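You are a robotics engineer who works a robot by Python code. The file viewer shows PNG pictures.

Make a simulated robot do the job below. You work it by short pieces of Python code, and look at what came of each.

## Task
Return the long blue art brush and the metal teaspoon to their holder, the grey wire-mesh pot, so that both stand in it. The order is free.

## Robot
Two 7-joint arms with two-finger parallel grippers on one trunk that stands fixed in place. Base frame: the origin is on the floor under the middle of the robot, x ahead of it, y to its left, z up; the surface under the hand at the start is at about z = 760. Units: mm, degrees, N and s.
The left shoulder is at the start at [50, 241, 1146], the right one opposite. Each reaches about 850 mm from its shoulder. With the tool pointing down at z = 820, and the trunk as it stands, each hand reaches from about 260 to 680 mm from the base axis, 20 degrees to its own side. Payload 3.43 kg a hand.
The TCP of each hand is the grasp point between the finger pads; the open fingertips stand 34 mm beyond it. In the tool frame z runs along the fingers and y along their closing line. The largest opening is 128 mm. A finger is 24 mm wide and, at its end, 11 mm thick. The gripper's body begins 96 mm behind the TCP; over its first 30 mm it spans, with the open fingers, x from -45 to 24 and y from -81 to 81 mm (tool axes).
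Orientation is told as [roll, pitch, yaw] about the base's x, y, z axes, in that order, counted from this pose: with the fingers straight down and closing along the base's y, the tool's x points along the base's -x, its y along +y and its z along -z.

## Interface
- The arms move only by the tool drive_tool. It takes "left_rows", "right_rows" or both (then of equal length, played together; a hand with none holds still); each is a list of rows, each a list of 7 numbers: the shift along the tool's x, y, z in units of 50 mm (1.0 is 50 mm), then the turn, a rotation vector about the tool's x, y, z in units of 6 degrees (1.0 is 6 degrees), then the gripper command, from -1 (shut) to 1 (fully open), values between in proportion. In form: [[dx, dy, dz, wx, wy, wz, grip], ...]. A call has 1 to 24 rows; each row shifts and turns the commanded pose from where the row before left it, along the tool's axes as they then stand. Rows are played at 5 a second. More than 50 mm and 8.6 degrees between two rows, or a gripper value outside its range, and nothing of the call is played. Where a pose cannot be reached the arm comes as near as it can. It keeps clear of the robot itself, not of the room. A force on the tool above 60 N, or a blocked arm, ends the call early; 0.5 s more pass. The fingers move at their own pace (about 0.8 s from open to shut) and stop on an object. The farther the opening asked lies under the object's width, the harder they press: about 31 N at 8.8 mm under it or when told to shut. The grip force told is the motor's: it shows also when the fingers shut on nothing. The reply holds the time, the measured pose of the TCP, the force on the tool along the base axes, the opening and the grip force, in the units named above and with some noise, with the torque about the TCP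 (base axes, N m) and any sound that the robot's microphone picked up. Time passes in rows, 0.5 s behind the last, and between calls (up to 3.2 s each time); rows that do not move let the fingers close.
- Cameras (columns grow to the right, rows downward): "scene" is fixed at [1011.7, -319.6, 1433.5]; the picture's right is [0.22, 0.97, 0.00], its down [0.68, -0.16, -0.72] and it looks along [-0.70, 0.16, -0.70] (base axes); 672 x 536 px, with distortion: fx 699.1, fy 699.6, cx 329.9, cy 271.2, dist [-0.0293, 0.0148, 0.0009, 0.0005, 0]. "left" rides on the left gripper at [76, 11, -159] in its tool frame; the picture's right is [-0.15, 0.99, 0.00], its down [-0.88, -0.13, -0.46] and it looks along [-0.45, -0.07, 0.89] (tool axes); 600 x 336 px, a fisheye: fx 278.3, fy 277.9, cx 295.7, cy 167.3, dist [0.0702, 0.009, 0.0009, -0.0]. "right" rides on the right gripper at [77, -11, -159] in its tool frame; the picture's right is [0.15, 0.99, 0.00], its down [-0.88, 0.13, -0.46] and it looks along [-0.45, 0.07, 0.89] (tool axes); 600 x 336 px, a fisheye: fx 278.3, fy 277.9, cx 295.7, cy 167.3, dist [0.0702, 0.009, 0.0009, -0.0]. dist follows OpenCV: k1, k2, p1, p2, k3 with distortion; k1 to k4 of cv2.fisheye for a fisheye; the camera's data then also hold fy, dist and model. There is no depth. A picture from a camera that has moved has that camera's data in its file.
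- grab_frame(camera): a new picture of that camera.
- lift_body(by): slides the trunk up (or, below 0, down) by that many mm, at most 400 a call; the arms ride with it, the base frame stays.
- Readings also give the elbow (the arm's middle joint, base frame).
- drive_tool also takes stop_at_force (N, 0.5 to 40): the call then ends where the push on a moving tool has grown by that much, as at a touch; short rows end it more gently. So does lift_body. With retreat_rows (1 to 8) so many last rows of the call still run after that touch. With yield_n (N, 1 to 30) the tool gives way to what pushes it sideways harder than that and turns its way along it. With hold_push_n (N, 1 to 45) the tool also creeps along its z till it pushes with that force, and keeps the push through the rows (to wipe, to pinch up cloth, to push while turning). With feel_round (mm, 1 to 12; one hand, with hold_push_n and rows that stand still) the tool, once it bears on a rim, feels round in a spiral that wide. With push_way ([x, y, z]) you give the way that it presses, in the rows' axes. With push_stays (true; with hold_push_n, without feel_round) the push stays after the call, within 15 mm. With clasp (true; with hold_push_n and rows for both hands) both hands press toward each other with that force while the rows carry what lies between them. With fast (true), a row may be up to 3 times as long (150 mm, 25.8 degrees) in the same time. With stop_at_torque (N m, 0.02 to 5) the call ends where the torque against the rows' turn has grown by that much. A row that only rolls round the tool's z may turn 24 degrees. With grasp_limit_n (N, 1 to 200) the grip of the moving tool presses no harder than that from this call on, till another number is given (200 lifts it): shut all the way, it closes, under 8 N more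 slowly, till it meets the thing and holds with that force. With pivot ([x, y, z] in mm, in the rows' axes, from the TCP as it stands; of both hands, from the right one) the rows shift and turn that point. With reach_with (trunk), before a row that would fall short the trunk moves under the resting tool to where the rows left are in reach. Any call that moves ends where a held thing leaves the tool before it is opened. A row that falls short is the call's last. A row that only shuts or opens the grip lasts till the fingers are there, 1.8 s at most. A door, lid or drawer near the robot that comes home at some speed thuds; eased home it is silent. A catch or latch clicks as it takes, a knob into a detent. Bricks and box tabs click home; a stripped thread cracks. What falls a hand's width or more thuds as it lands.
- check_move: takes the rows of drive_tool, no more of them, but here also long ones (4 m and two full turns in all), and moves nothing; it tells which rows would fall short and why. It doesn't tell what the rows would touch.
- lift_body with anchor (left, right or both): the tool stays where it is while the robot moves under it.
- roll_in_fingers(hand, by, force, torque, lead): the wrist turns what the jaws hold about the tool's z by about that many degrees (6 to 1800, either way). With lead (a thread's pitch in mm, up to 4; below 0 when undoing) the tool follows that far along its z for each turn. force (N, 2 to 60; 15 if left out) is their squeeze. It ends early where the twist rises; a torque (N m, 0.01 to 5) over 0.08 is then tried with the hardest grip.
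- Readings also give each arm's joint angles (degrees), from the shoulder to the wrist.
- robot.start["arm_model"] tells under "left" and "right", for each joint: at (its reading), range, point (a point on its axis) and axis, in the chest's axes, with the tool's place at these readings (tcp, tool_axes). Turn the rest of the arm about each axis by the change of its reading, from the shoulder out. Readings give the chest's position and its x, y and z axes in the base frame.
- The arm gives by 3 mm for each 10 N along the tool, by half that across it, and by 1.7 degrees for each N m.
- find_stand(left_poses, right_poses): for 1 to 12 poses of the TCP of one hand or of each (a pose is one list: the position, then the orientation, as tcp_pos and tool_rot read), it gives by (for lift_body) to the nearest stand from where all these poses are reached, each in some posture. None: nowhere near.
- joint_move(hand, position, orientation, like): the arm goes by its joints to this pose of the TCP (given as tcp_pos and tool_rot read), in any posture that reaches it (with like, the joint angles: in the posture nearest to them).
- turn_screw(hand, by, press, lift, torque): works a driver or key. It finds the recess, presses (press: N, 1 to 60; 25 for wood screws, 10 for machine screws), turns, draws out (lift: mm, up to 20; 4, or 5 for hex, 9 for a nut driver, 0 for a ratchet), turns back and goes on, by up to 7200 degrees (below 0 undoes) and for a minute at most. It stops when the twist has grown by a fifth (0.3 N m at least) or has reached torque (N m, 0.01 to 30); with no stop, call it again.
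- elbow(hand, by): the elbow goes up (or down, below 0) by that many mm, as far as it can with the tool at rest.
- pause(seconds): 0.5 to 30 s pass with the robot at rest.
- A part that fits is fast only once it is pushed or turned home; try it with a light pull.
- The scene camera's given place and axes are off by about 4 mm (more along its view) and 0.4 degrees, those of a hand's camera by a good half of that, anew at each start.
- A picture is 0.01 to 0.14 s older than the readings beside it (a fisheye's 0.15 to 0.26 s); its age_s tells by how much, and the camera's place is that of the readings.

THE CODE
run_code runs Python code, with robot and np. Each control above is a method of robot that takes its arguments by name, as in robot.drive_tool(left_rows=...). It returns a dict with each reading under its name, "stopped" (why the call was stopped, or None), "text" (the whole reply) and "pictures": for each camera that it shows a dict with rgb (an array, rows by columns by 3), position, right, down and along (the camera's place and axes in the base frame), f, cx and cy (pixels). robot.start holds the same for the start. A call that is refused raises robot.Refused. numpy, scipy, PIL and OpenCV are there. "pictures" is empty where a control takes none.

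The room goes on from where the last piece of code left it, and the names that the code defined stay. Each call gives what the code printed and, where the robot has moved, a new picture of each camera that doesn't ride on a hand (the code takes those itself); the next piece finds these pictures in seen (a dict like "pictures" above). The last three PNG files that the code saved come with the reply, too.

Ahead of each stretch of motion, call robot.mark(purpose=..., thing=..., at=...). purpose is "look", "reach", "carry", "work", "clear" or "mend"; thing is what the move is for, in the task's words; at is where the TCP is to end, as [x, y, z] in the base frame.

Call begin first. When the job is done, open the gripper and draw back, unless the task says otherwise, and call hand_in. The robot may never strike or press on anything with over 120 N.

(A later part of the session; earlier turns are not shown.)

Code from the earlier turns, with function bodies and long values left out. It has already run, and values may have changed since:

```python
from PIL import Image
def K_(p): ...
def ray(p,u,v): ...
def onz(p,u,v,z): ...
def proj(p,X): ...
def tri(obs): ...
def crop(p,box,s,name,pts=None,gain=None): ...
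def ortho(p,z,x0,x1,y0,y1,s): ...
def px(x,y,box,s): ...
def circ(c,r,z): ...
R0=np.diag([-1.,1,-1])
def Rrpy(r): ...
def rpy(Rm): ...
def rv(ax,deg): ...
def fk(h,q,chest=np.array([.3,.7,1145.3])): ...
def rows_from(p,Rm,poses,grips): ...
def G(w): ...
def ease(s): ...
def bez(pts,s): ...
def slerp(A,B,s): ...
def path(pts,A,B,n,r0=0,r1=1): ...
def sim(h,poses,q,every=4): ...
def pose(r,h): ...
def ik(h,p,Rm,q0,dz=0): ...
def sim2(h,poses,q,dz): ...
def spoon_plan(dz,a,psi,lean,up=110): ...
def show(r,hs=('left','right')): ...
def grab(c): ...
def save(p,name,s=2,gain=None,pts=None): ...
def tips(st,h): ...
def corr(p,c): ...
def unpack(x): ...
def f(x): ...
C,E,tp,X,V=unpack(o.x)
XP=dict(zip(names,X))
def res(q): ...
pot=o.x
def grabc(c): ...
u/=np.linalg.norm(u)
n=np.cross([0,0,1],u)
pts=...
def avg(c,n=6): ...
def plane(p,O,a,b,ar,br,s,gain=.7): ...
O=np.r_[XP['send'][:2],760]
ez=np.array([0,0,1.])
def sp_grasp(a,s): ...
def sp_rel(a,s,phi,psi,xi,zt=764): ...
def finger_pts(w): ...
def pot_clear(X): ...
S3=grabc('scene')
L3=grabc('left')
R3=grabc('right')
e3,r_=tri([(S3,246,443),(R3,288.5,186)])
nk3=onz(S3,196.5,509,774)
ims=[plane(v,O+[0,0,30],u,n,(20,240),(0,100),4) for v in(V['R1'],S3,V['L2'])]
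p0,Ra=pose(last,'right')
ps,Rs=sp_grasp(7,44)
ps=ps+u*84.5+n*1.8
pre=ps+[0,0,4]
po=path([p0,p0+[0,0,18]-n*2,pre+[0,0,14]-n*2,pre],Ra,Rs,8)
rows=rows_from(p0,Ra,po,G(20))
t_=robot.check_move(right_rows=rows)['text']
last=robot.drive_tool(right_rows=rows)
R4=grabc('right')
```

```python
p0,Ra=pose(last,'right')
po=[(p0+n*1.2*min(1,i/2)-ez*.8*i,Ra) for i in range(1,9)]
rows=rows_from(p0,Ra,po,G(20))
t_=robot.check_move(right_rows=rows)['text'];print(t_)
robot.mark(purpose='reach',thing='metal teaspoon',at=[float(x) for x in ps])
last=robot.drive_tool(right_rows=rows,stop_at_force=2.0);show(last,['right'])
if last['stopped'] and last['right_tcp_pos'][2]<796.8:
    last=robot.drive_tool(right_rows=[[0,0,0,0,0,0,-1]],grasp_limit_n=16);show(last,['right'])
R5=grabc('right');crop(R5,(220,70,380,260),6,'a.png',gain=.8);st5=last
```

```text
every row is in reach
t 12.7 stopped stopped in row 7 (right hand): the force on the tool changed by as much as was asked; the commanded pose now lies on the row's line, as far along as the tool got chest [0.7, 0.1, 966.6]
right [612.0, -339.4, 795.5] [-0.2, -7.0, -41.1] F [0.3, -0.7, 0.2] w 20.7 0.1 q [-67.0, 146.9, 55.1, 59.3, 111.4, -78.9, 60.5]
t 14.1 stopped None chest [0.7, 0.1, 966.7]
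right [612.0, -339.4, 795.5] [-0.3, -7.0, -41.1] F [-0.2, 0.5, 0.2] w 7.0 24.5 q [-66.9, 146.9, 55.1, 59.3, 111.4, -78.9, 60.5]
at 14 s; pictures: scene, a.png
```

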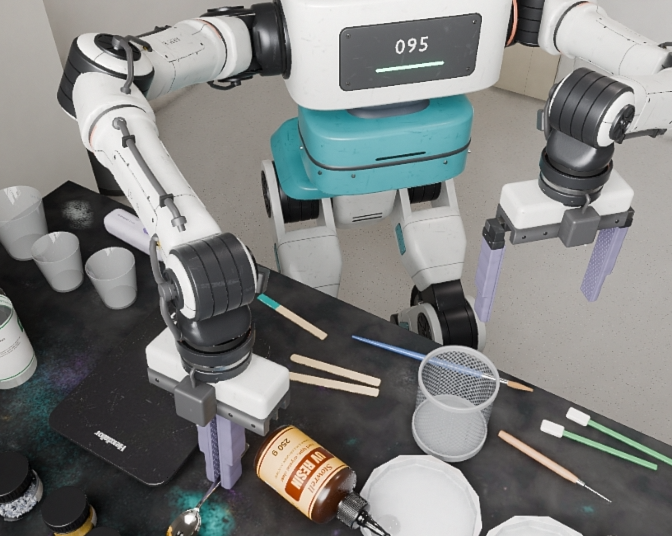

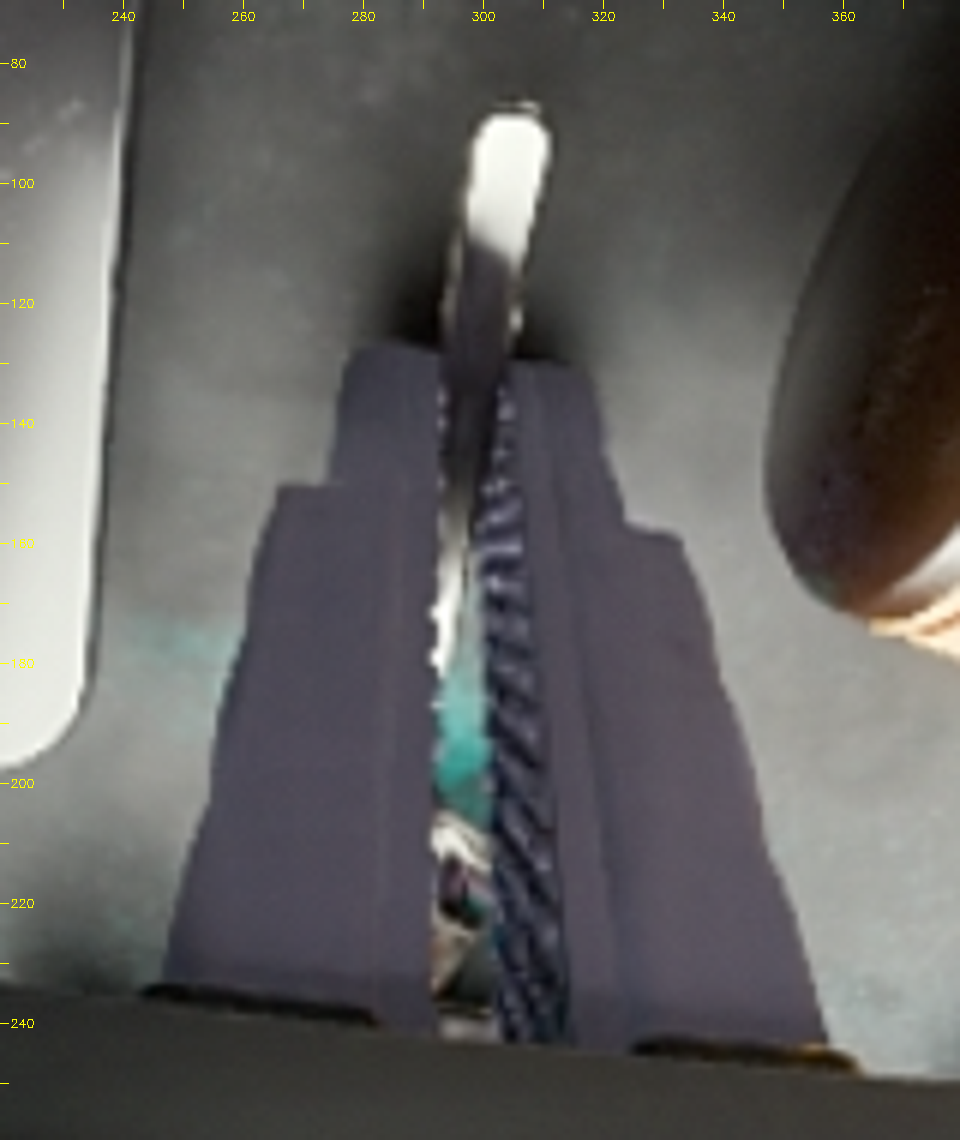

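```python
p0,Ra=pose(last,'right')
tipT=Ra.T@(XP['stip']+u*83.5+n*1.5-p0);endT=Ra.T@(XP['send']+u*83.5+n*2-p0);neckT=Ra.T@(XP['sneck']+u*83.5+n*1.5-p0);print(tipT,neckT,endT)
def sp_rel2(phi,psi,xi,zt=764):
    Re=rv([0,0,1],psi-180)@rv([0,1,0],90-phi-7)@R0
    d=np.array([np.cos(np.radians(psi)),np.sin(np.radians(psi)),0])
    return np.r_[pot[:2],zt]+d*xi-Re@tipT,Re
for psi in(45,48,52):
  for back in (0,20,40):
    pe,Re=sp_rel2(16,psi,-9)
    top=pe+[0,0,112]
    po=path([p0,p0+[0,0,190]-u*back,top+[-15,-130,15],top],Ra,Re,19,r0=.12,r1=.95)
    ex=[(pe+[0,0,70],Re),(pe+[0,0,35],Re),(pe,Re),(pe-Re[:,2]*40+[0,0,15],Re),(pe-Re[:,2]*90+[0,0,30],Re)]
    print(psi,back,robot.check_move(right_rows=rows_from(p0,Ra,po+ex,-1))['text'][:200])
for p,Rm in po: print(p,p+Rm@tipT,p+Rm[:,2]*32)
```

```text
[-95.1   0.2  36. ] [-48.7   0.2  27.4] [43.1  0.4 26.9]
45 0 every row is in reach
45 20 every row is in reach
45 40 every row is in reach
48 0 every row is in reach
48 20 every row is in reach
48 40 every row is in reach
52 0 right hand would fall short: row 6 (row 6: joint 1, 2 at its end (1 is at the shoulder); short by 22.0 mm and 7.0 degrees; another posture of the arm reaches the last pose; with reach_with the robot l
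52 20 every row is in reach
52 40 every row is in reach
[ 609.4 -336.8  812.3] [ 683.8 -401.8  788.1] [ 612.2 -339.5  780.5]
[ 606.4 -333.2  831.8] [ 680.8 -398.1  807.6] [ 609.3 -335.9  800.1]
[ 603.5 -328.3  852.9] [ 675.6 -394.7  826.1] [ 606.1 -329.9  821. ]
[ 600.7 -321.9  874.3] [ 668.7 -390.5  842.8] [ 603.1 -321.6  842.4]
[ 598.2 -313.9  895.1] [ 661.1 -384.5  857.8] [ 600.5 -311.4  863.3]
[ 596.3 -304.2  914.4] [ 653.1 -376.   870.4] [ 598.7 -299.1  882.9]
[ 595.1 -292.7  931.6] [ 645.1 -364.7  880.2] [ 597.7 -284.8  900.7]
[ 594.5 -279.5  946.4] [ 637.2 -350.2  887.1] [ 597.7 -268.7  916.4]
[ 594.5 -264.7  958.4] [ 629.7 -332.4  891.2] [ 598.7 -251.1  929.7]
[ 595.2 -248.4  967.8] [ 623.1 -311.4  893. ] [ 600.6 -232.2  940.7]
[ 596.5 -230.9  974.5] [ 617.4 -287.7  892.9] [ 603.4 -212.4  949.3]
[ 598.1 -212.5  979. ] [ 612.9 -261.9  891.4] [ 606.7 -192.2  955.9]
[ 600.1 -193.6  981.6] [ 609.6 -234.7  889.1] [ 610.5 -171.9  960.5]
[ 602.2 -174.6  982.6] [ 607.5 -207.   886.4] [ 614.5 -151.9  963.6]
[ 604.4 -156.   982.5] [ 606.5 -179.9  883.6] [ 618.4 -132.8  965.5]
[ 606.5 -138.4  981.6] [ 606.4 -154.2  881.2] [ 622.2 -114.9  966.4]
[ 608.5 -122.1  980.3] [ 607.  -131.1  879. ] [625.5 -98.8 966.6]
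[ 610.1 -107.9  978.9] [ 607.9 -111.4  877.3] [628.2 -84.7 966.3]
[611.5 -96.2 977.6] [609.2 -99.4 876. ] [629.6 -73.  965.1]
at 14 s; pictures: scene
```

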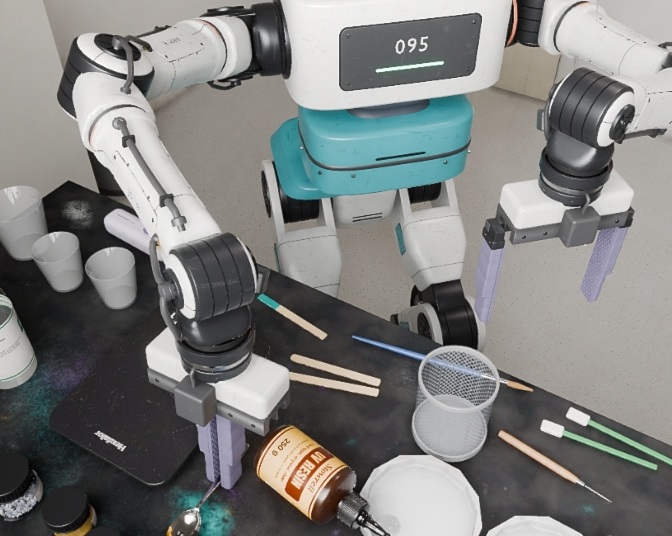

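```python
PSI=47
pe,Re=sp_rel2(16,PSI,-9);top=pe+[0,0,112]
def ease(s): return .3*s+.7*(3*s*s-2*s**3)
po=path([p0,p0+[0,0,195]-u*25,top+[-15,-130,15],top],Ra,Re,21,r0=.14,r1=.95)
rows=rows_from(p0,Ra,po,-1)
t_=robot.check_move(right_rows=rows)['text'];print(t_);assert 'every row' in t_
robot.mark(purpose='carry',thing='metal teaspoon',at=[float(x) for x in pe])
last=robot.drive_tool(right_rows=rows);show(last);print(last['text'][-300:])
S6=grabc('scene');R6=grabc('right');L6=grabc('left');st6=last
p1,R1_=pose(last,'right');pts=[p1+R1_@x for x in(tipT,neckT,endT)]
crop(S6,(380,200,560,470),4,'a.png',pts=proj(S6,pts));save(R6,'b.png',pts=proj(R6,pts));save(L6,'c.png')
```

```text
every row is in reach
Traceback (most recent call last):
  File "code22", line 9, in <module>
    last=robot.drive_tool(right_rows=rows);show(last);print(last['text'][-300:])
Refused: row 11 steps farther than a row can; nothing moved
at 14 s; pictures: scene
```

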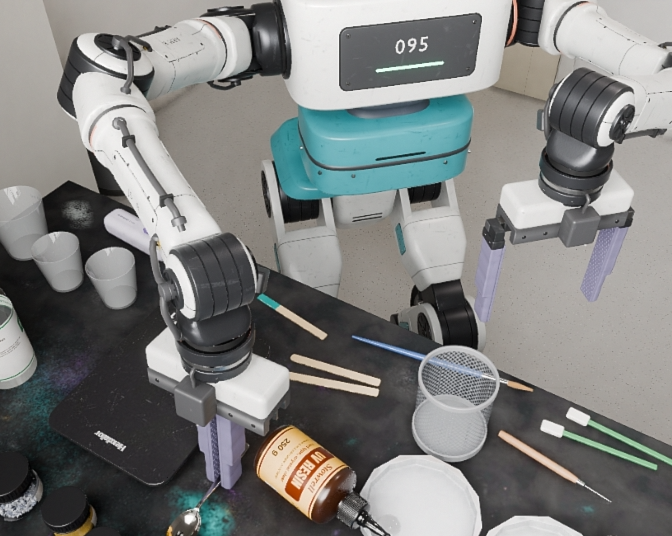

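```python
po=path([p0,p0+[0,0,195]-u*25,top+[-15,-130,15],top],Ra,Re,24,r0=.13,r1=.97)
rows=rows_from(p0,Ra,po,-1)
def mx(rows): a=np.array(rows);return np.linalg.norm(a[:,:3],axis=1).max()*50,np.linalg.norm(a[:,3:6],axis=1).max()*6
print(mx(rows))
t_=robot.check_move(right_rows=rows)['text'];print(t_);assert 'every row' in t_
robot.mark(purpose='carry',thing='metal teaspoon',at=[float(x) for x in pe])
last=robot.drive_tool(right_rows=rows);show(last);print(last['text'][-300:])
S6=grabc('scene');R6=grabc('right');L6=grabc('left');st6=last
p1,R1_=pose(last,'right');pts=[p1+R1_@x for x in(tipT,neckT,endT)]
crop(S6,(380,200,560,470),4,'a.png',pts=proj(S6,pts));save(R6,'b.png',pts=proj(R6,pts));save(L6,'c.png')
```

```text
(np.float64(18.683175658060755), np.float64(7.534844842418831))
every row is in reach
t 19.3 stopped None chest [0.7, 0.1, 967.1]
left [505.2, 53.1, 846.9] [-0.1, 0.1, -0.1] F [1.1, -0.6, 0.5] w 127.8 0.0 q [92.9, 13.6, -72.2, 75.7, -91.9, 108.6, -117.8]
right [611.6, -96.6, 975.4] [0.3, 67.3, -132.8] F [-0.5, -0.6, 0.6] w 7.0 25.0 q [-47.9, 136.4, 51.0, 99.5, 135.3, -12.5, 161.3]
angles: [-47.9, 136.4, 51.0, 99.5, 135.3, -12.5, 161.3]
right_elbow: [233.3, -443.9, 1116.3]
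right joints allow a turn about the tool's z of: [30.0, -350.0]
trunk travel left (down, up): [-137.0, 264.0]
chest position: [0.7, 0.1, 967.1]
chest axes: [[1.0, 0.0, 0.0], [0.0, 1.0, 0.0], [0.0, 0.0, 1.0]]
at 19 s; pictures: scene, a.png, b.png, c.png
```

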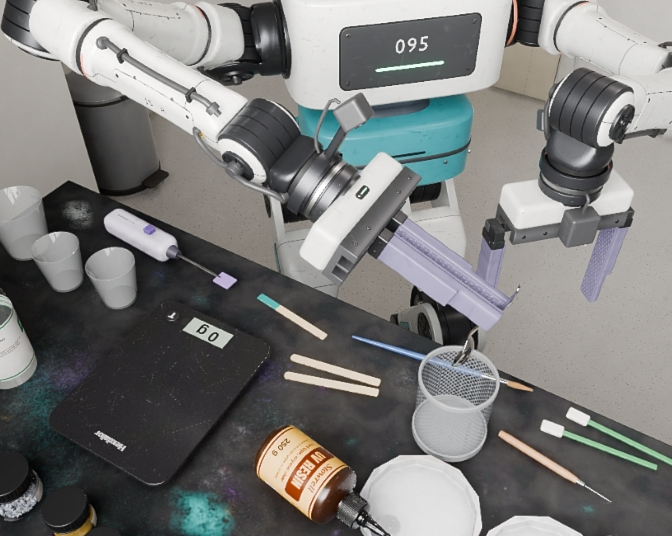

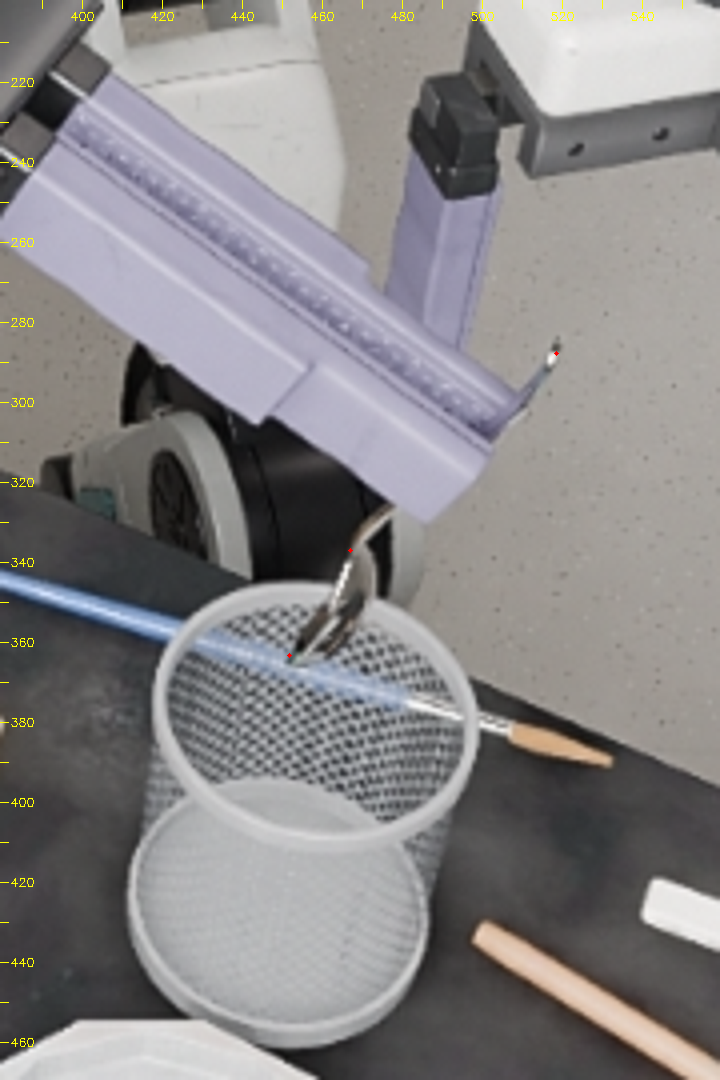

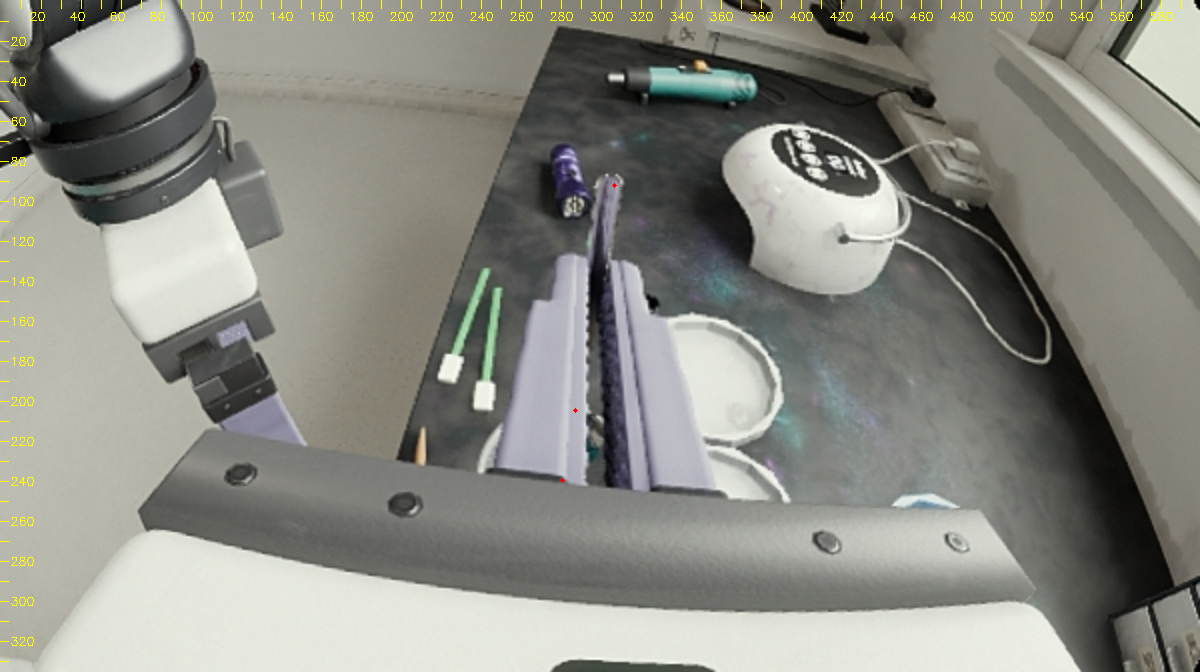

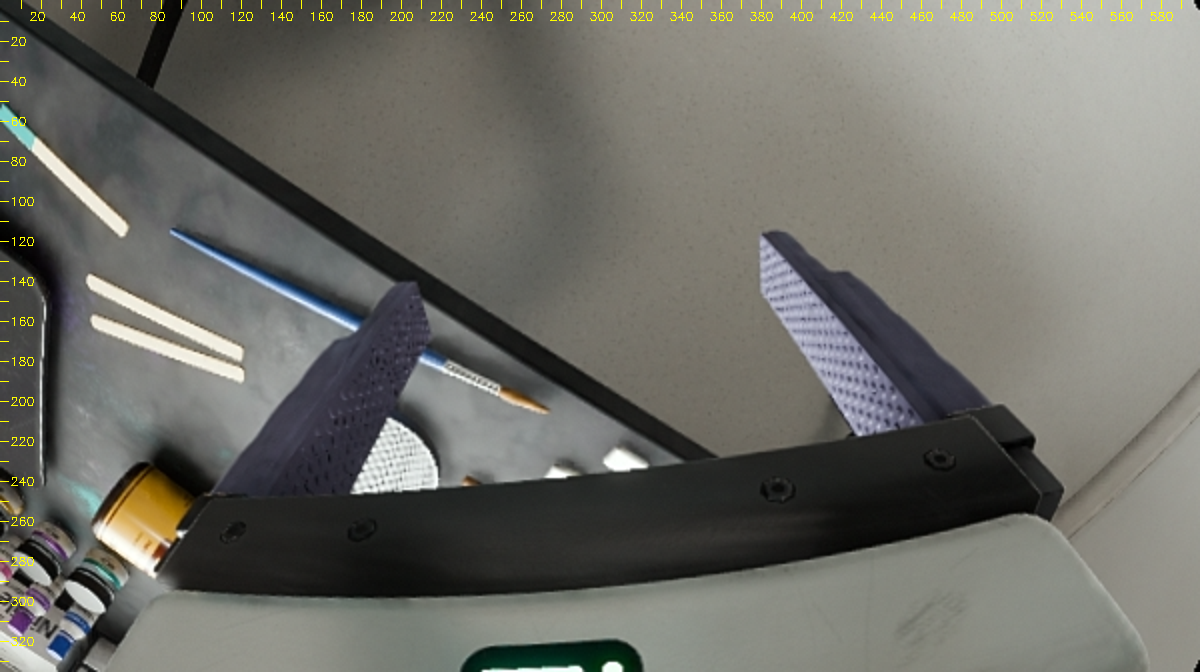

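```python
best=max((pot_clear(sp_rel2(17,PSI,xi)[0]+finger_pts(15)@sp_rel2(17,PSI,xi)[1].T),xi) for xi in range(-20,5));print(best)
pe,Re2=sp_rel2(17,PSI,best[1])
pre=pe+[0,0,12]
rows=rows_from(top,Re,path([top,pre],Re,Re2,7),-1)
rows2=rows_from(pre,Re2,[(pre-ez*1.5*i,Re2) for i in range(1,10)],-1)
t_=robot.check_move(right_rows=rows+rows2)['text'];print(t_);assert 'every row' in t_
robot.mark(purpose='carry',thing='metal teaspoon',at=[float(x) for x in pe])
last=robot.drive_tool(right_rows=rows);show(last,['right'])
p1,R1_=pose(last,'right');print(p1-pre)
if last['stopped'] is None and np.linalg.norm(p1-pre)<3:
    last=robot.drive_tool(right_rows=rows2,stop_at_force=1.5);show(last,['right'])
S7=grabc('scene');R7=grabc('right')
p1,R1_=pose(last,'right');pts=[p1+R1_@x for x in(tipT,neckT,endT)];print(pts,pot_clear(p1+finger_pts(15)@R1_.T))
crop(S7,(380,290,540,480),6,'a.png',pts=proj(S7,pts));crop(R7,(200,60,400,260),5,'b.png',pts=proj(R7,circ(pot,pot[3],pot[2])))
```

```text
(np.float64(4.846740612732283), -12)
every row is in reach
t 21.0 stopped None chest [0.7, 0.1, 967.1]
right [610.8, -96.2, 876.7] [0.3, 66.2, -132.5] F [-0.1, 0.5, -0.4] w 7.0 24.7 q [-57.9, 136.4, 47.3, 102.4, 131.8, -1.6, 157.3]
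[ 0.5  0.6 -0.8]
t 23.4 stopped stopped in row 9 (right hand): the force on the tool changed by as much as was asked; the commanded pose now lies on the row's line, as far along as the tool got chest [0.7, 0.1, 967.1]
right [610.9, -96.6, 866.3] [0.3, 66.2, -132.5] F [0.6, -0.5, 0.0] w 7.0 25.5 q [-59.3, 136.5, 47.3, 102.4, 131.5, -0.5, 156.8]
[array([ 607.5, -100.8,  764.8]), array([614.8, -92.9, 810.7]), array([639.7, -66. , 894.9])] 5.16800056711967
at 23 s; pictures: scene, a.png, b.png
```

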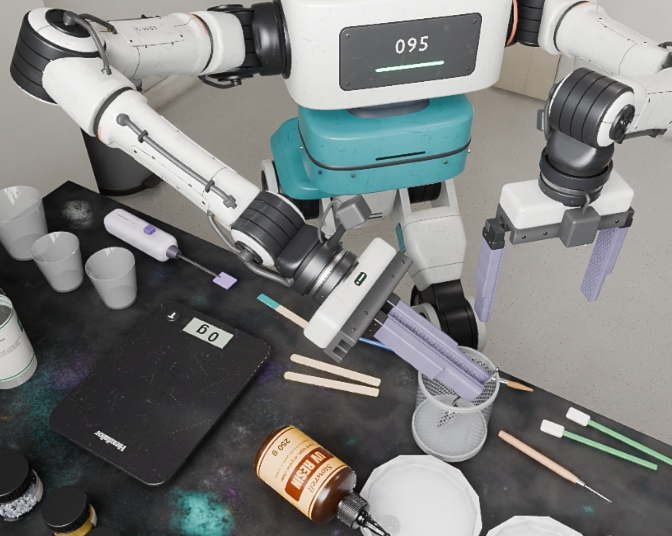

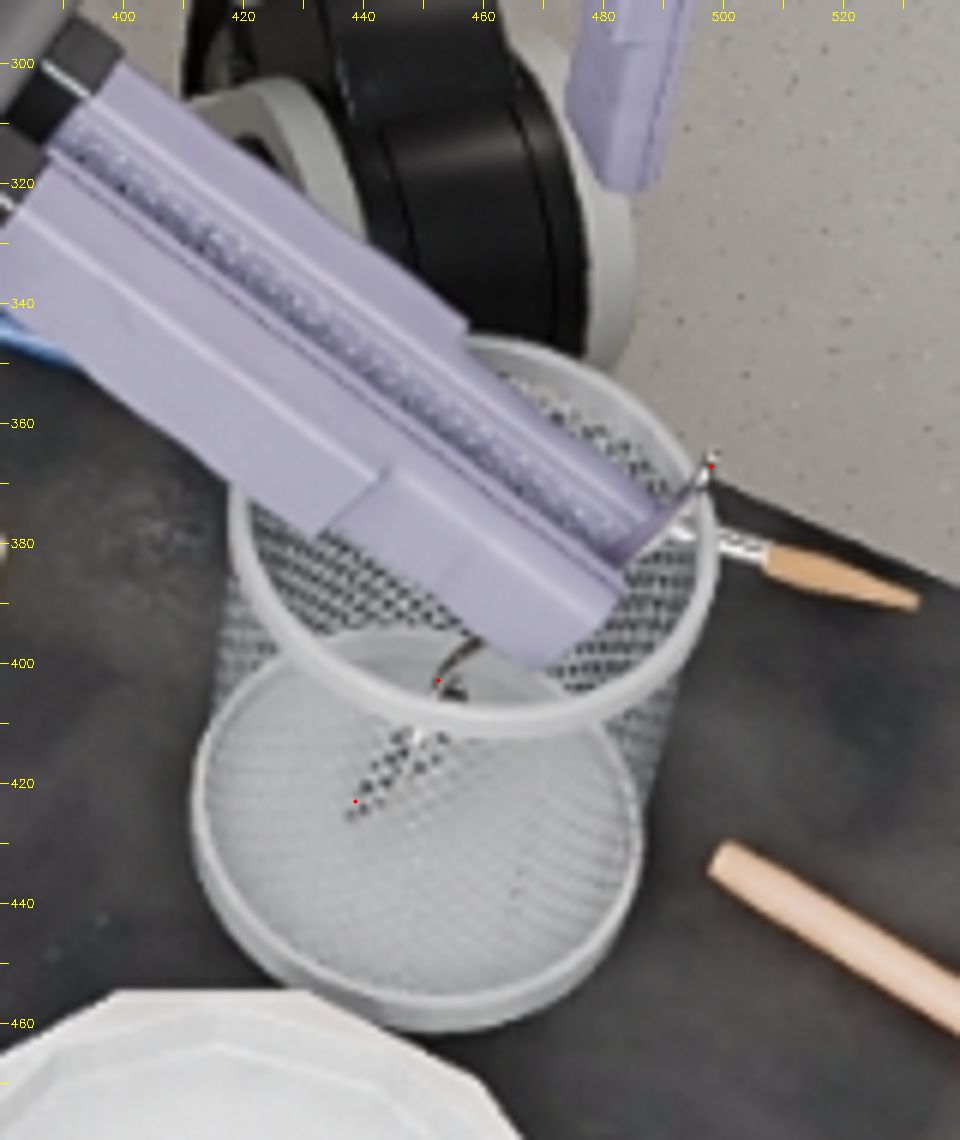

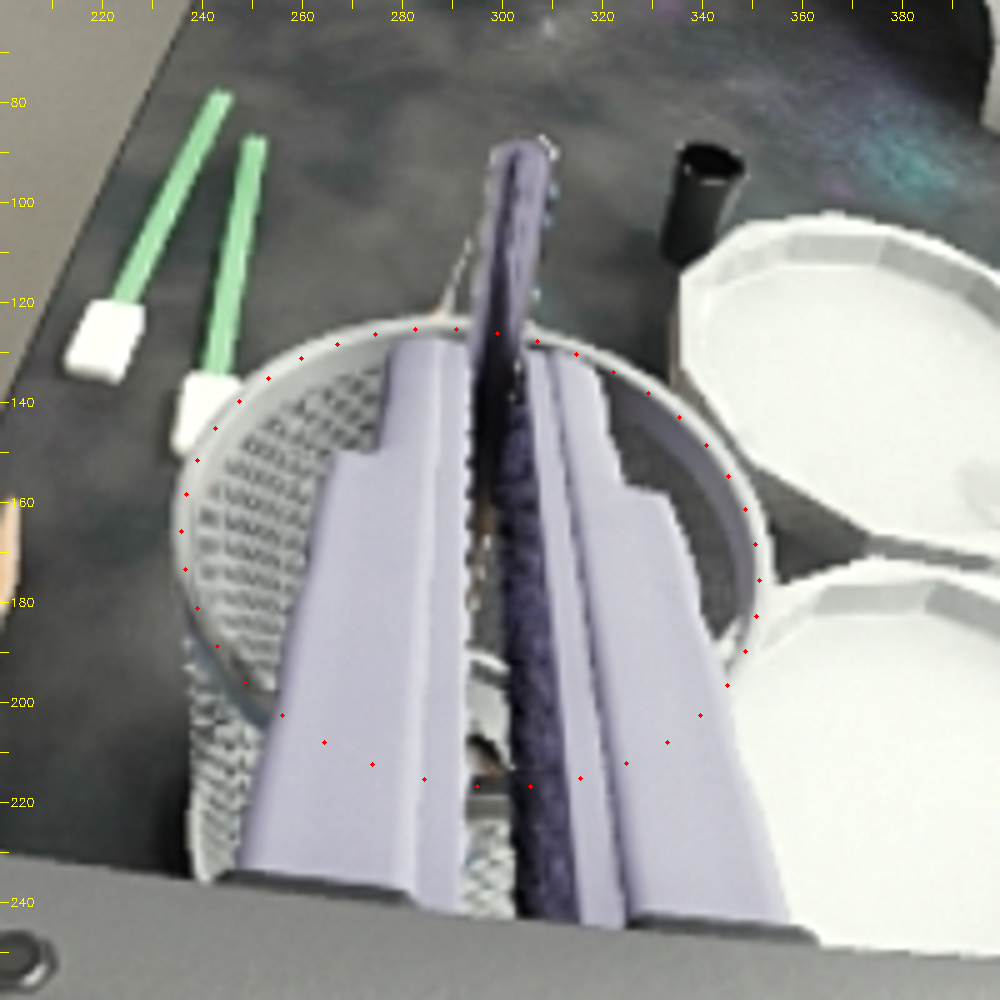

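```python
p0,Ra=pose(last,'right')
park=np.array([515,-255,950.]);Rp=rv([0,0,1],-125)@rv([0,1,0],55)@R0
po=path([p0,p0-Ra[:,2]*60+[0,0,40],park],Ra,Rp,11,r0=.25)
rows=[[0,0,0,0,0,0,G(15)]]+rows_from(p0,Ra,po,G(15));print(mx(rows))
print([round(pot_clear(p+finger_pts(15)@Rm.T),1) for p,Rm in po])
t_=robot.check_move(right_rows=rows)['text'];print(t_);assert 'every row' in t_
robot.mark(purpose='clear',thing='metal teaspoon',at=[float(x) for x in park])
last=robot.drive_tool(right_rows=rows[:1]+rows);show(last);print(last['text'][-200:])
S8=grabc('scene');R8=grabc('right');L8=grabc('left')
crop(S8,(340,310,550,480),6,'a.png');save(R8,'b.png');save(L8,'c.png')
```

```text
(np.float64(25.846681406158385), np.float64(2.2060466805109247))
[np.float64(8.6), np.float64(14.5), np.float64(18.6), np.float64(21.5), np.float64(30.6), np.float64(47.6), np.float64(69.8), np.float64(93.0), np.float64(114.7), np.float64(131.6), np.float64(141.8)]
every row is in reach
t 26.9 stopped None chest [0.7, 0.0, 966.7]
left [505.3, 53.1, 846.9] [-0.1, 0.1, -0.1] F [-0.6, -0.1, 0.0] w 127.8 0.1 q [92.9, 13.6, -72.1, 75.7, -91.9, 108.7, -117.8]
right [514.1, -255.5, 949.5] [0.3, 55.0, -125.0] F [-0.2, -0.3, -0.2] w 14.8 0.0 q [-38.0, 108.3, 49.8, 103.2, 136.7, -49.1, 142.0]
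turn about the tool's z of: [50.0, -320.0]
trunk travel left (down, up): [-138.0, 263.0]
chest position: [0.7, 0.0, 966.7]
chest axes: [[1.0, 0.0, -0.0001], [0.0, 1.0, 0.0001], [0.0001, -0.0001, 1.0]]
at 27 s; pictures: scene, a.png, b.png, c.png
```

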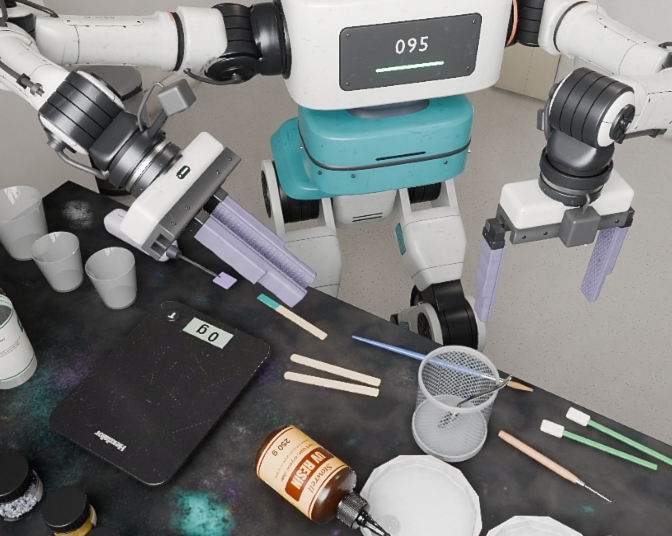

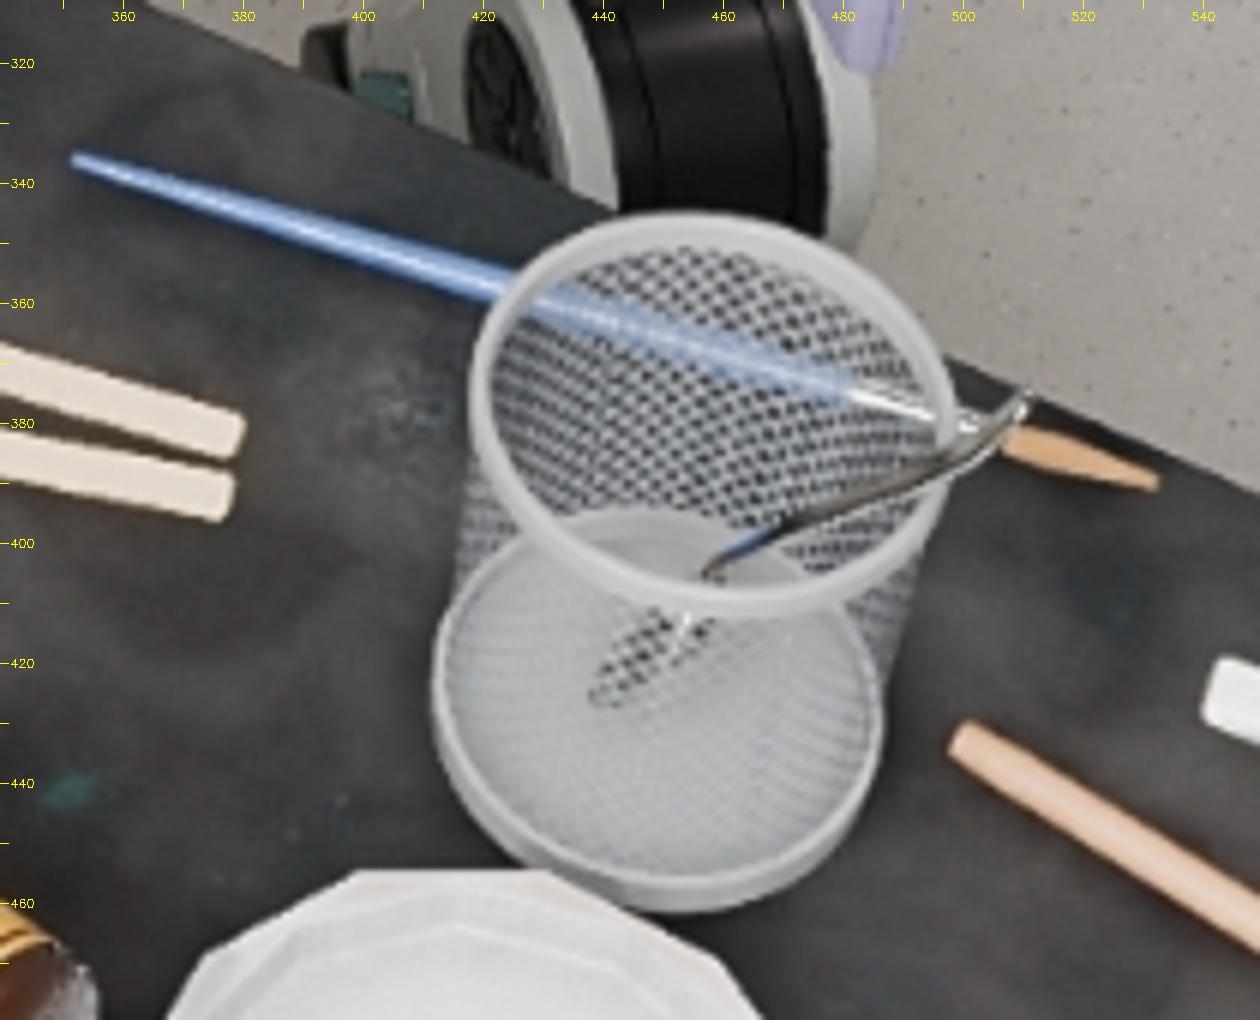

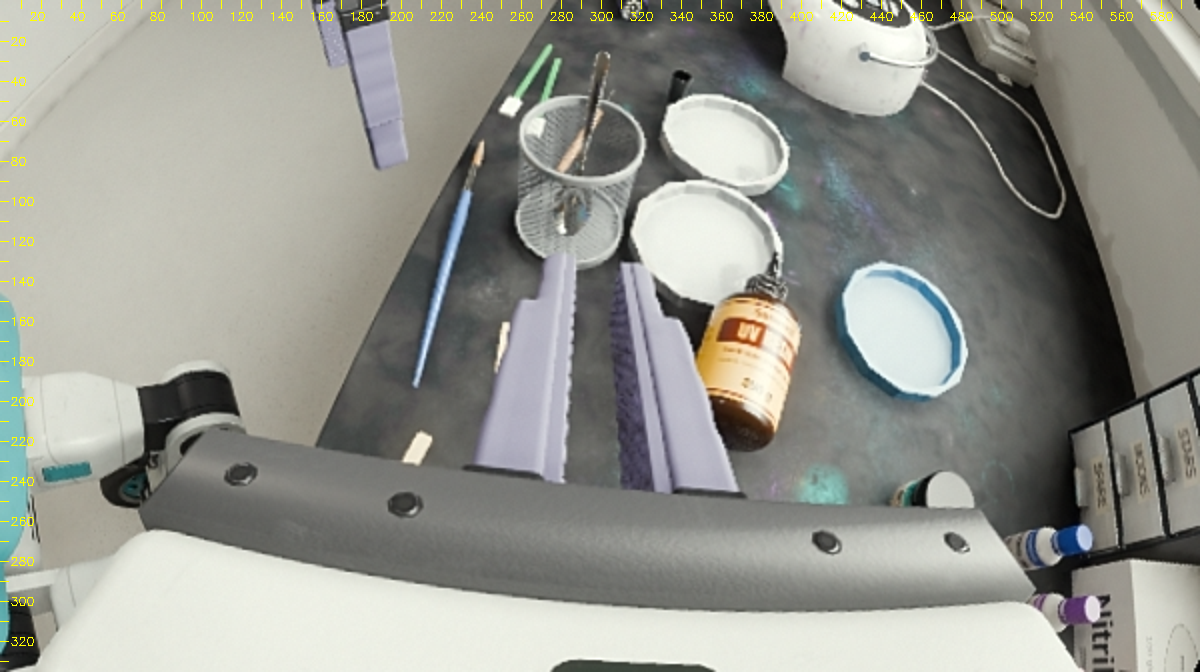

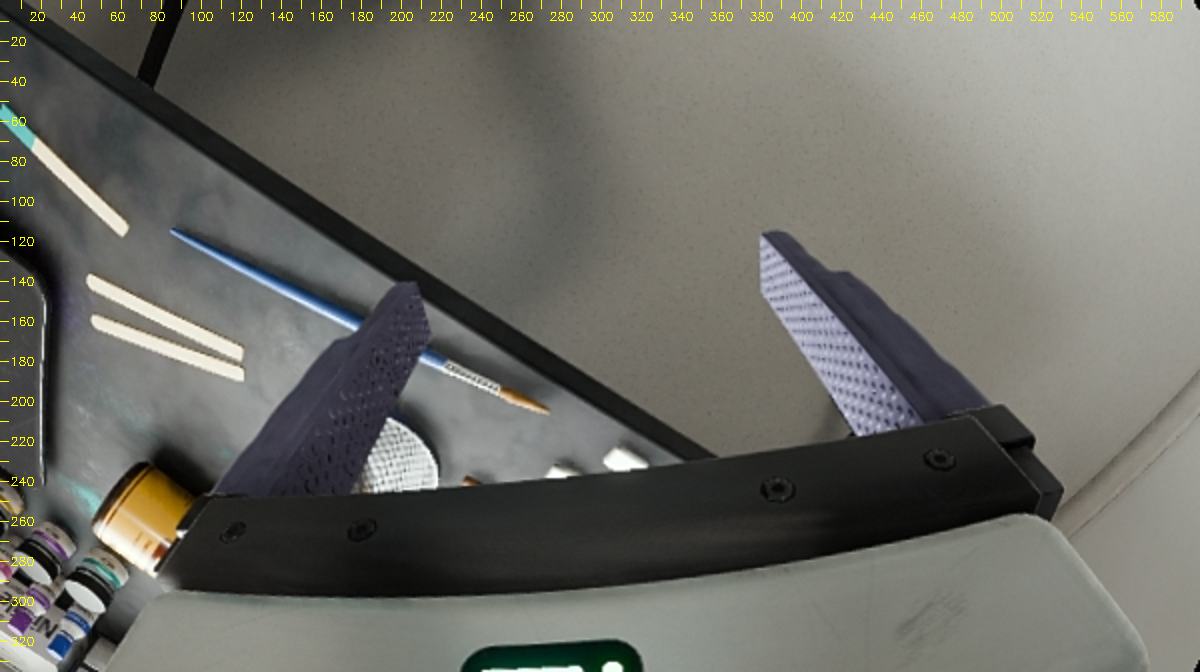

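```python
spTop,r_=tri([(S8,511,375),(R8,301,26)]);print('spoon top',spTop,r_)
spFoot,r_=tri([(S8,437.5,426.5),(R8,283.5,117)]);print('spoon foot',spFoot,r_)
print('brush check',proj(R8,[XP['butt'],XP['btip'],XP['fer0']]))
ub=XP['btip']-XP['butt'];ub[2]=0;ub/=np.linalg.norm(ub);nb=np.cross(ez,ub);yb=np.degrees(np.arctan2(ub[1],ub[0]));print(yb)
Ob=np.r_[XP['butt'][:2],760.3]
pb=Ob+ub*138+[0,0,35.5];Rb=Rrpy([0,0,yb]);print(pb,pot_clear(pb+finger_pts(28)@Rb.T))
p0,Ra=pose(last,'left')
def br_rel(psi,az,lean,foot,buttT,btipT):
    # rotation that puts the brush axis on the leaned direction, hand heading psi
    Rv=rv([0,0,1],psi)@rv([0,1,0],-90)@R0
    ax=Rv@(btipT-buttT);ax/=np.linalg.norm(ax)
    d=np.array([np.cos(np.radians(az))*np.sin(np.radians(lean)),np.sin(np.radians(az))*np.sin(np.radians(lean)),np.cos(np.radians(lean))])
    c=np.cross(ax,d);Re=rv(c,np.degrees(np.arcsin(np.linalg.norm(c))))@Rv
    return foot-Re@buttT,Re,d
buttT=Rb.T@(XP['butt']-pb);btipT=Rb.T@(XP['btip']-pb)
AZ=-43;dz_=np.array([np.cos(np.radians(AZ)),np.sin(np.radians(AZ)),0])
foot=np.r_[pot[:2],763]+dz_*18
for psi in(0,-10,-20,-30,-43):
    pe,Re,d=br_rel(psi,AZ,8,foot,buttT,btipT);top=pe+[0,0,115]
    po=path([p0,pb+[0,0,50],pb],Ra,Rb,4)+path([pb,pb+[0,0,200],top+[-60,20,10],top],Rb,Re,14,r0=.15)+[(pe+[0,0,60],Re),(pe,Re),(pe-Re[:,2]*60,Re),(pe-Re[:,2]*140+[0,0,30],Re)]
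    print(psi,pe,robot.check_move(left_rows=rows_from(p0,Ra,po,0))['text'][:200])
    print(sim2('left',po[:-2],np.array(last['left_joint angles']),-179))
Image.fromarray(np.vstack([plane(v,Ob+[0,0,6],ub,nb,(-10,235),(-20,20),5) for v in(S8,R8,L8)])).save('a.png')
```

```text
spoon top [648.3 -55.2 891.1] [0.7, 0.7]
spoon foot [ 610.6 -101.8  765.3] [2.0, 2.0]
brush check [[206.  193.7]
 [241.   71. ]
 [232.8  96.2]]
53.93441520478137
[539.8 -51.9 795.8] 12.893580258114174
0 [ 611.5 -117.9  903.4] left hand would fall short: row 11, 12 (row 11: the arm would meet the robot's body; short by 10.0 mm and 5.0 degrees; another posture of the arm reaches the last pose; with reach_with the robot looks
(array([ 108.7,  -13.5, -115.9,   81.4, -150.7,   82.8,  -70.7]), np.float64(0.0), np.float64(7.5), np.float64(79.1))
-10 [ 612.  -112.6  903.9] every row is in reach
(array([ 114.5,   -7.6, -120.9,   90.4, -153.3,   71.8,  -64.1]), np.float64(0.0), np.float64(10.4), np.float64(69.0))
-20 [ 613.4 -107.5  904.3] every row is in reach
(array([ 113.3,    1.3, -120.1,   96. , -162.8,   61.9,  -64.3]), np.float64(0.0), np.float64(1.2), np.float64(60.1))
-30 [ 615.7 -102.6  904.5] left hand would fall short: row 20, 21, 22 (row 20: joint 5 at its end (1 is at the shoulder); short by 47.0 mm and 0.0 degrees; another posture of the arm reaches the last pose; with reach_with the r
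(array([ 113. ,    8.7, -117.7,   97.4, -164. ,   48.6,  -69.4]), np.float64(13.1), np.float64(0.0), np.float64(48.6))
-43 [619.8 -97.  904.6] every row is in reach
(array([  77.9,   22. ,  -79.1,   95.9, -161.5,   33.4, -118.6]), np.float64(0.0), np.float64(2.5), np.float64(32.0))
at 27 s; pictures: scene, a.png
```

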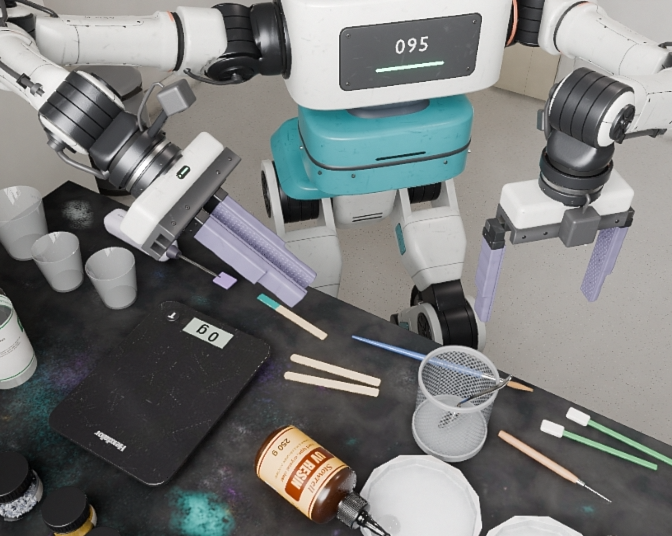

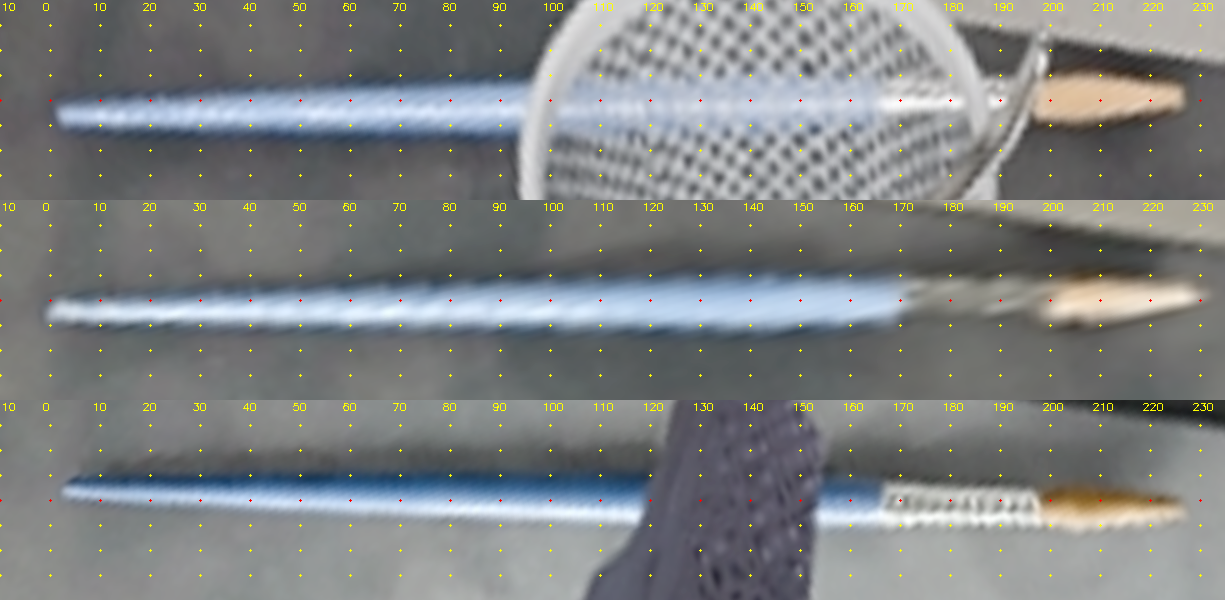

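```python
pre=pb+[0,0,16]
po=path([p0,p0+[0,-40,0],pre+[0,0,35],pre],Ra,Rb,11,r1=.85)
print([round(pot_clear(p+finger_pts(max(28,min(128,128-160*(.2*(i+1)+.25-.75))))@Rm.T),1) for i,(p,Rm) in enumerate(po)])
rows=rows_from(p0,Ra,po,G(28));print(mx(rows))
t_=robot.check_move(left_rows=rows)['text'];print(t_);assert 'every row' in t_
robot.mark(purpose='reach',thing='long blue art brush',at=[float(x) for x in pb])
last=robot.drive_tool(left_rows=rows);show(last)
S9=grabc('scene');R9=grabc('right');L9=grabc('left')
save(L9,'a.png',pts=proj(L9,[XP['butt'],XP['btip'],XP['fer0'],XP['fer1']]))
Image.fromarray(np.vstack([plane(v,Ob+[0,0,6],ub,nb,(-10,235),(-25,25),5) for v in(S9,R9,L9)])).save('b.png')
```

```text
[np.float64(70.0), np.float64(59.2), np.float64(50.3), np.float64(46.9), np.float64(45.2), np.float64(40.0), np.float64(28.1), np.float64(19.8), np.float64(15.2), np.float64(13.3), np.float64(12.9)]
(np.float64(17.519883426712248), np.float64(7.770132944190235))
every row is in reach
t 29.3 stopped None chest [0.7, 0.1, 966.5]
left [540.8, -51.0, 813.4] [0.3, -0.2, 53.8] F [-0.5, -0.2, 0.2] w 28.7 0.1 q [96.7, -8.4, -83.7, 45.5, -89.1, 98.8, -71.9]
right [514.2, -254.7, 949.4] [0.2, 54.9, -124.9] F [0.7, -0.1, -0.3] w 14.8 0.1 q [-37.9, 108.2, 49.7, 103.5, 136.6, -49.0, 142.2]
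at 29 s; pictures: scene, a.png, b.png
```

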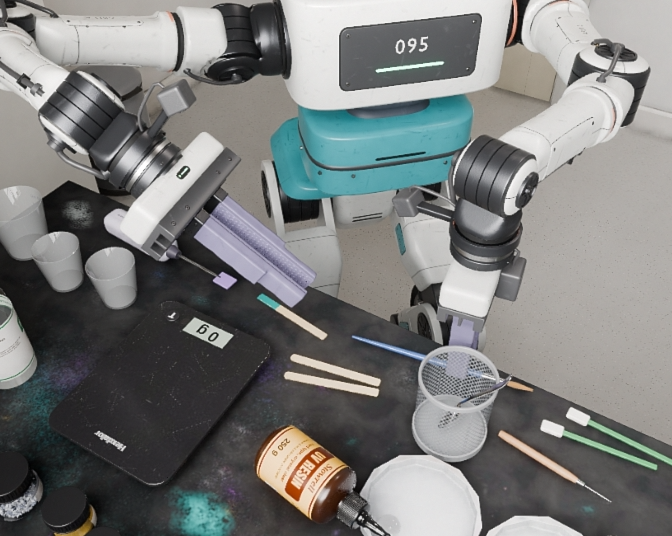

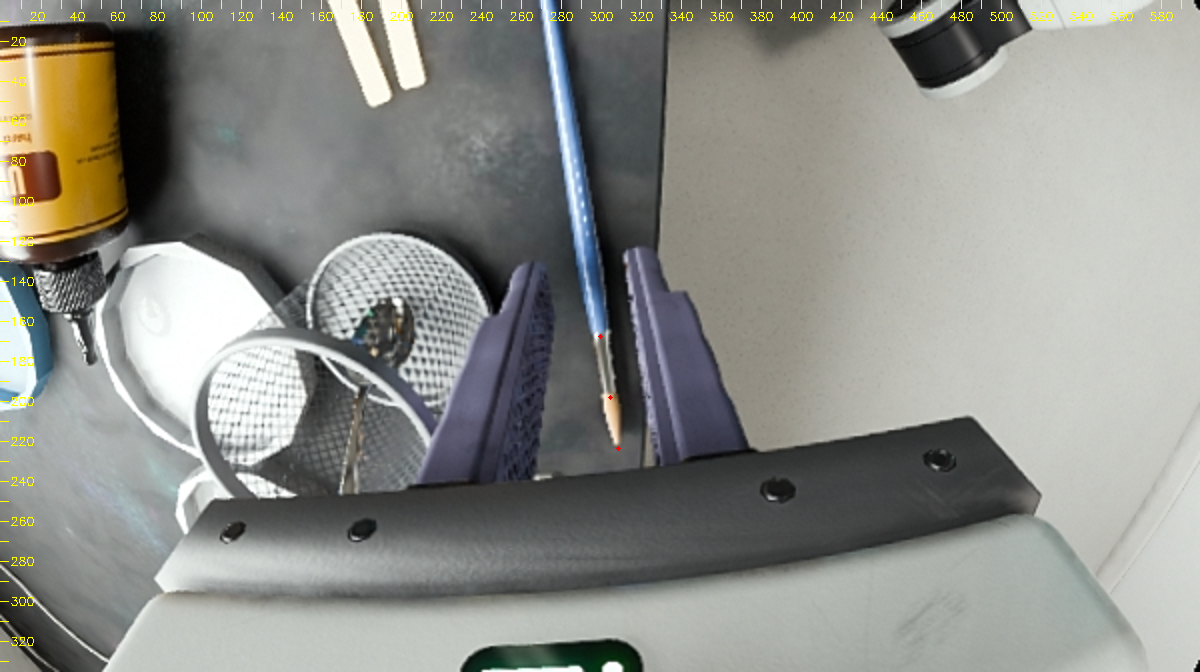

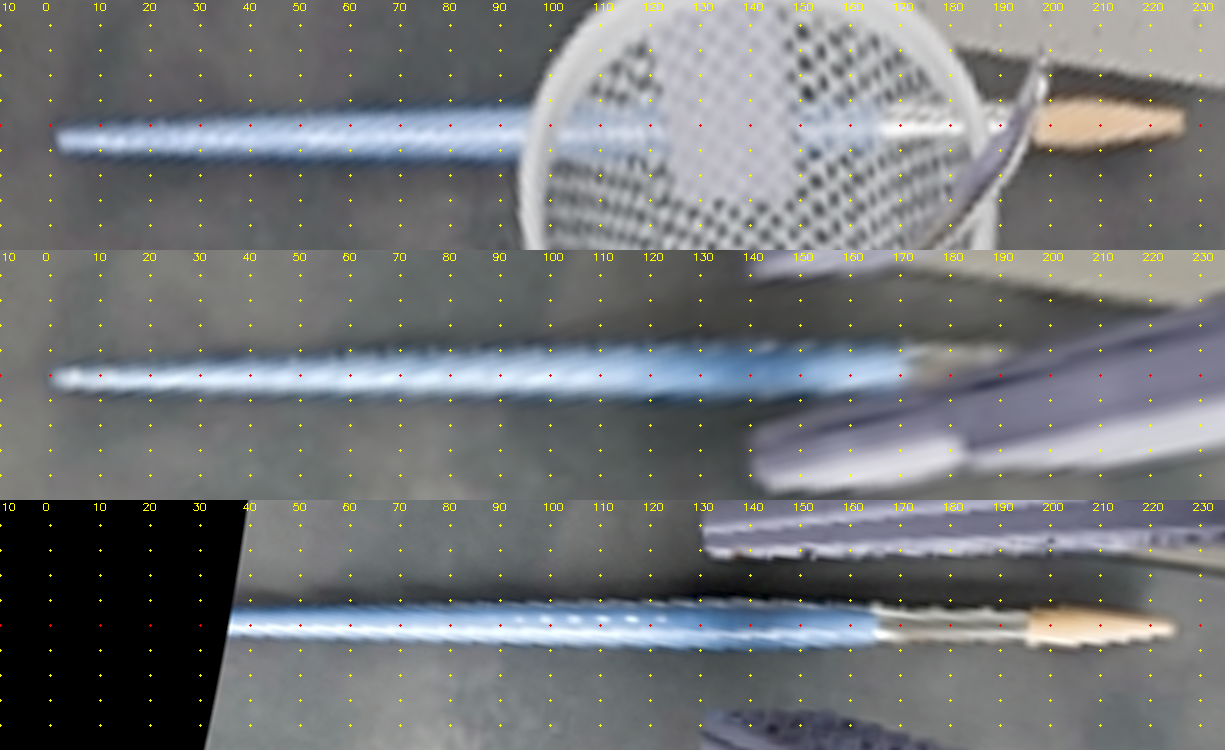

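```python
p0,Ra=pose(last,'left')
tg=np.r_[p0[:2],795.0]
rows=rows_from(p0,Ra,[(p0+(tg-p0)*s,Ra) for s in(.25,.5,.72,.88,.96,1)],G(28))
robot.mark(purpose='reach',thing='long blue art brush',at=[float(x) for x in tg])
last=robot.drive_tool(left_rows=rows,stop_at_force=2.0);show(last,['left'])
L10=grabc('left');S10=grabc('scene');R10=grabc('right')
crop(L10,(200,0,400,260),4,'a.png',pts=proj(L10,[XP['btip'],XP['fer0'],XP['fer1']]))
crop(R10,(170,40,330,210),6,'b.png')
```

```text
t 31.4 stopped stopped in row 6 (left hand): the force on the tool changed by as much as was asked; the commanded pose now lies on the row's line, as far along as the tool got chest [0.7, 0.1, 966.5]
left [541.2, -50.7, 794.4] [0.2, -0.2, 53.8] F [-0.3, 0.0, 0.7] w 28.4 0.0 q [95.0, -7.7, -84.5, 46.9, -89.8, 97.1, -71.4]
at 31 s; pictures: scene, a.png, b.png
```

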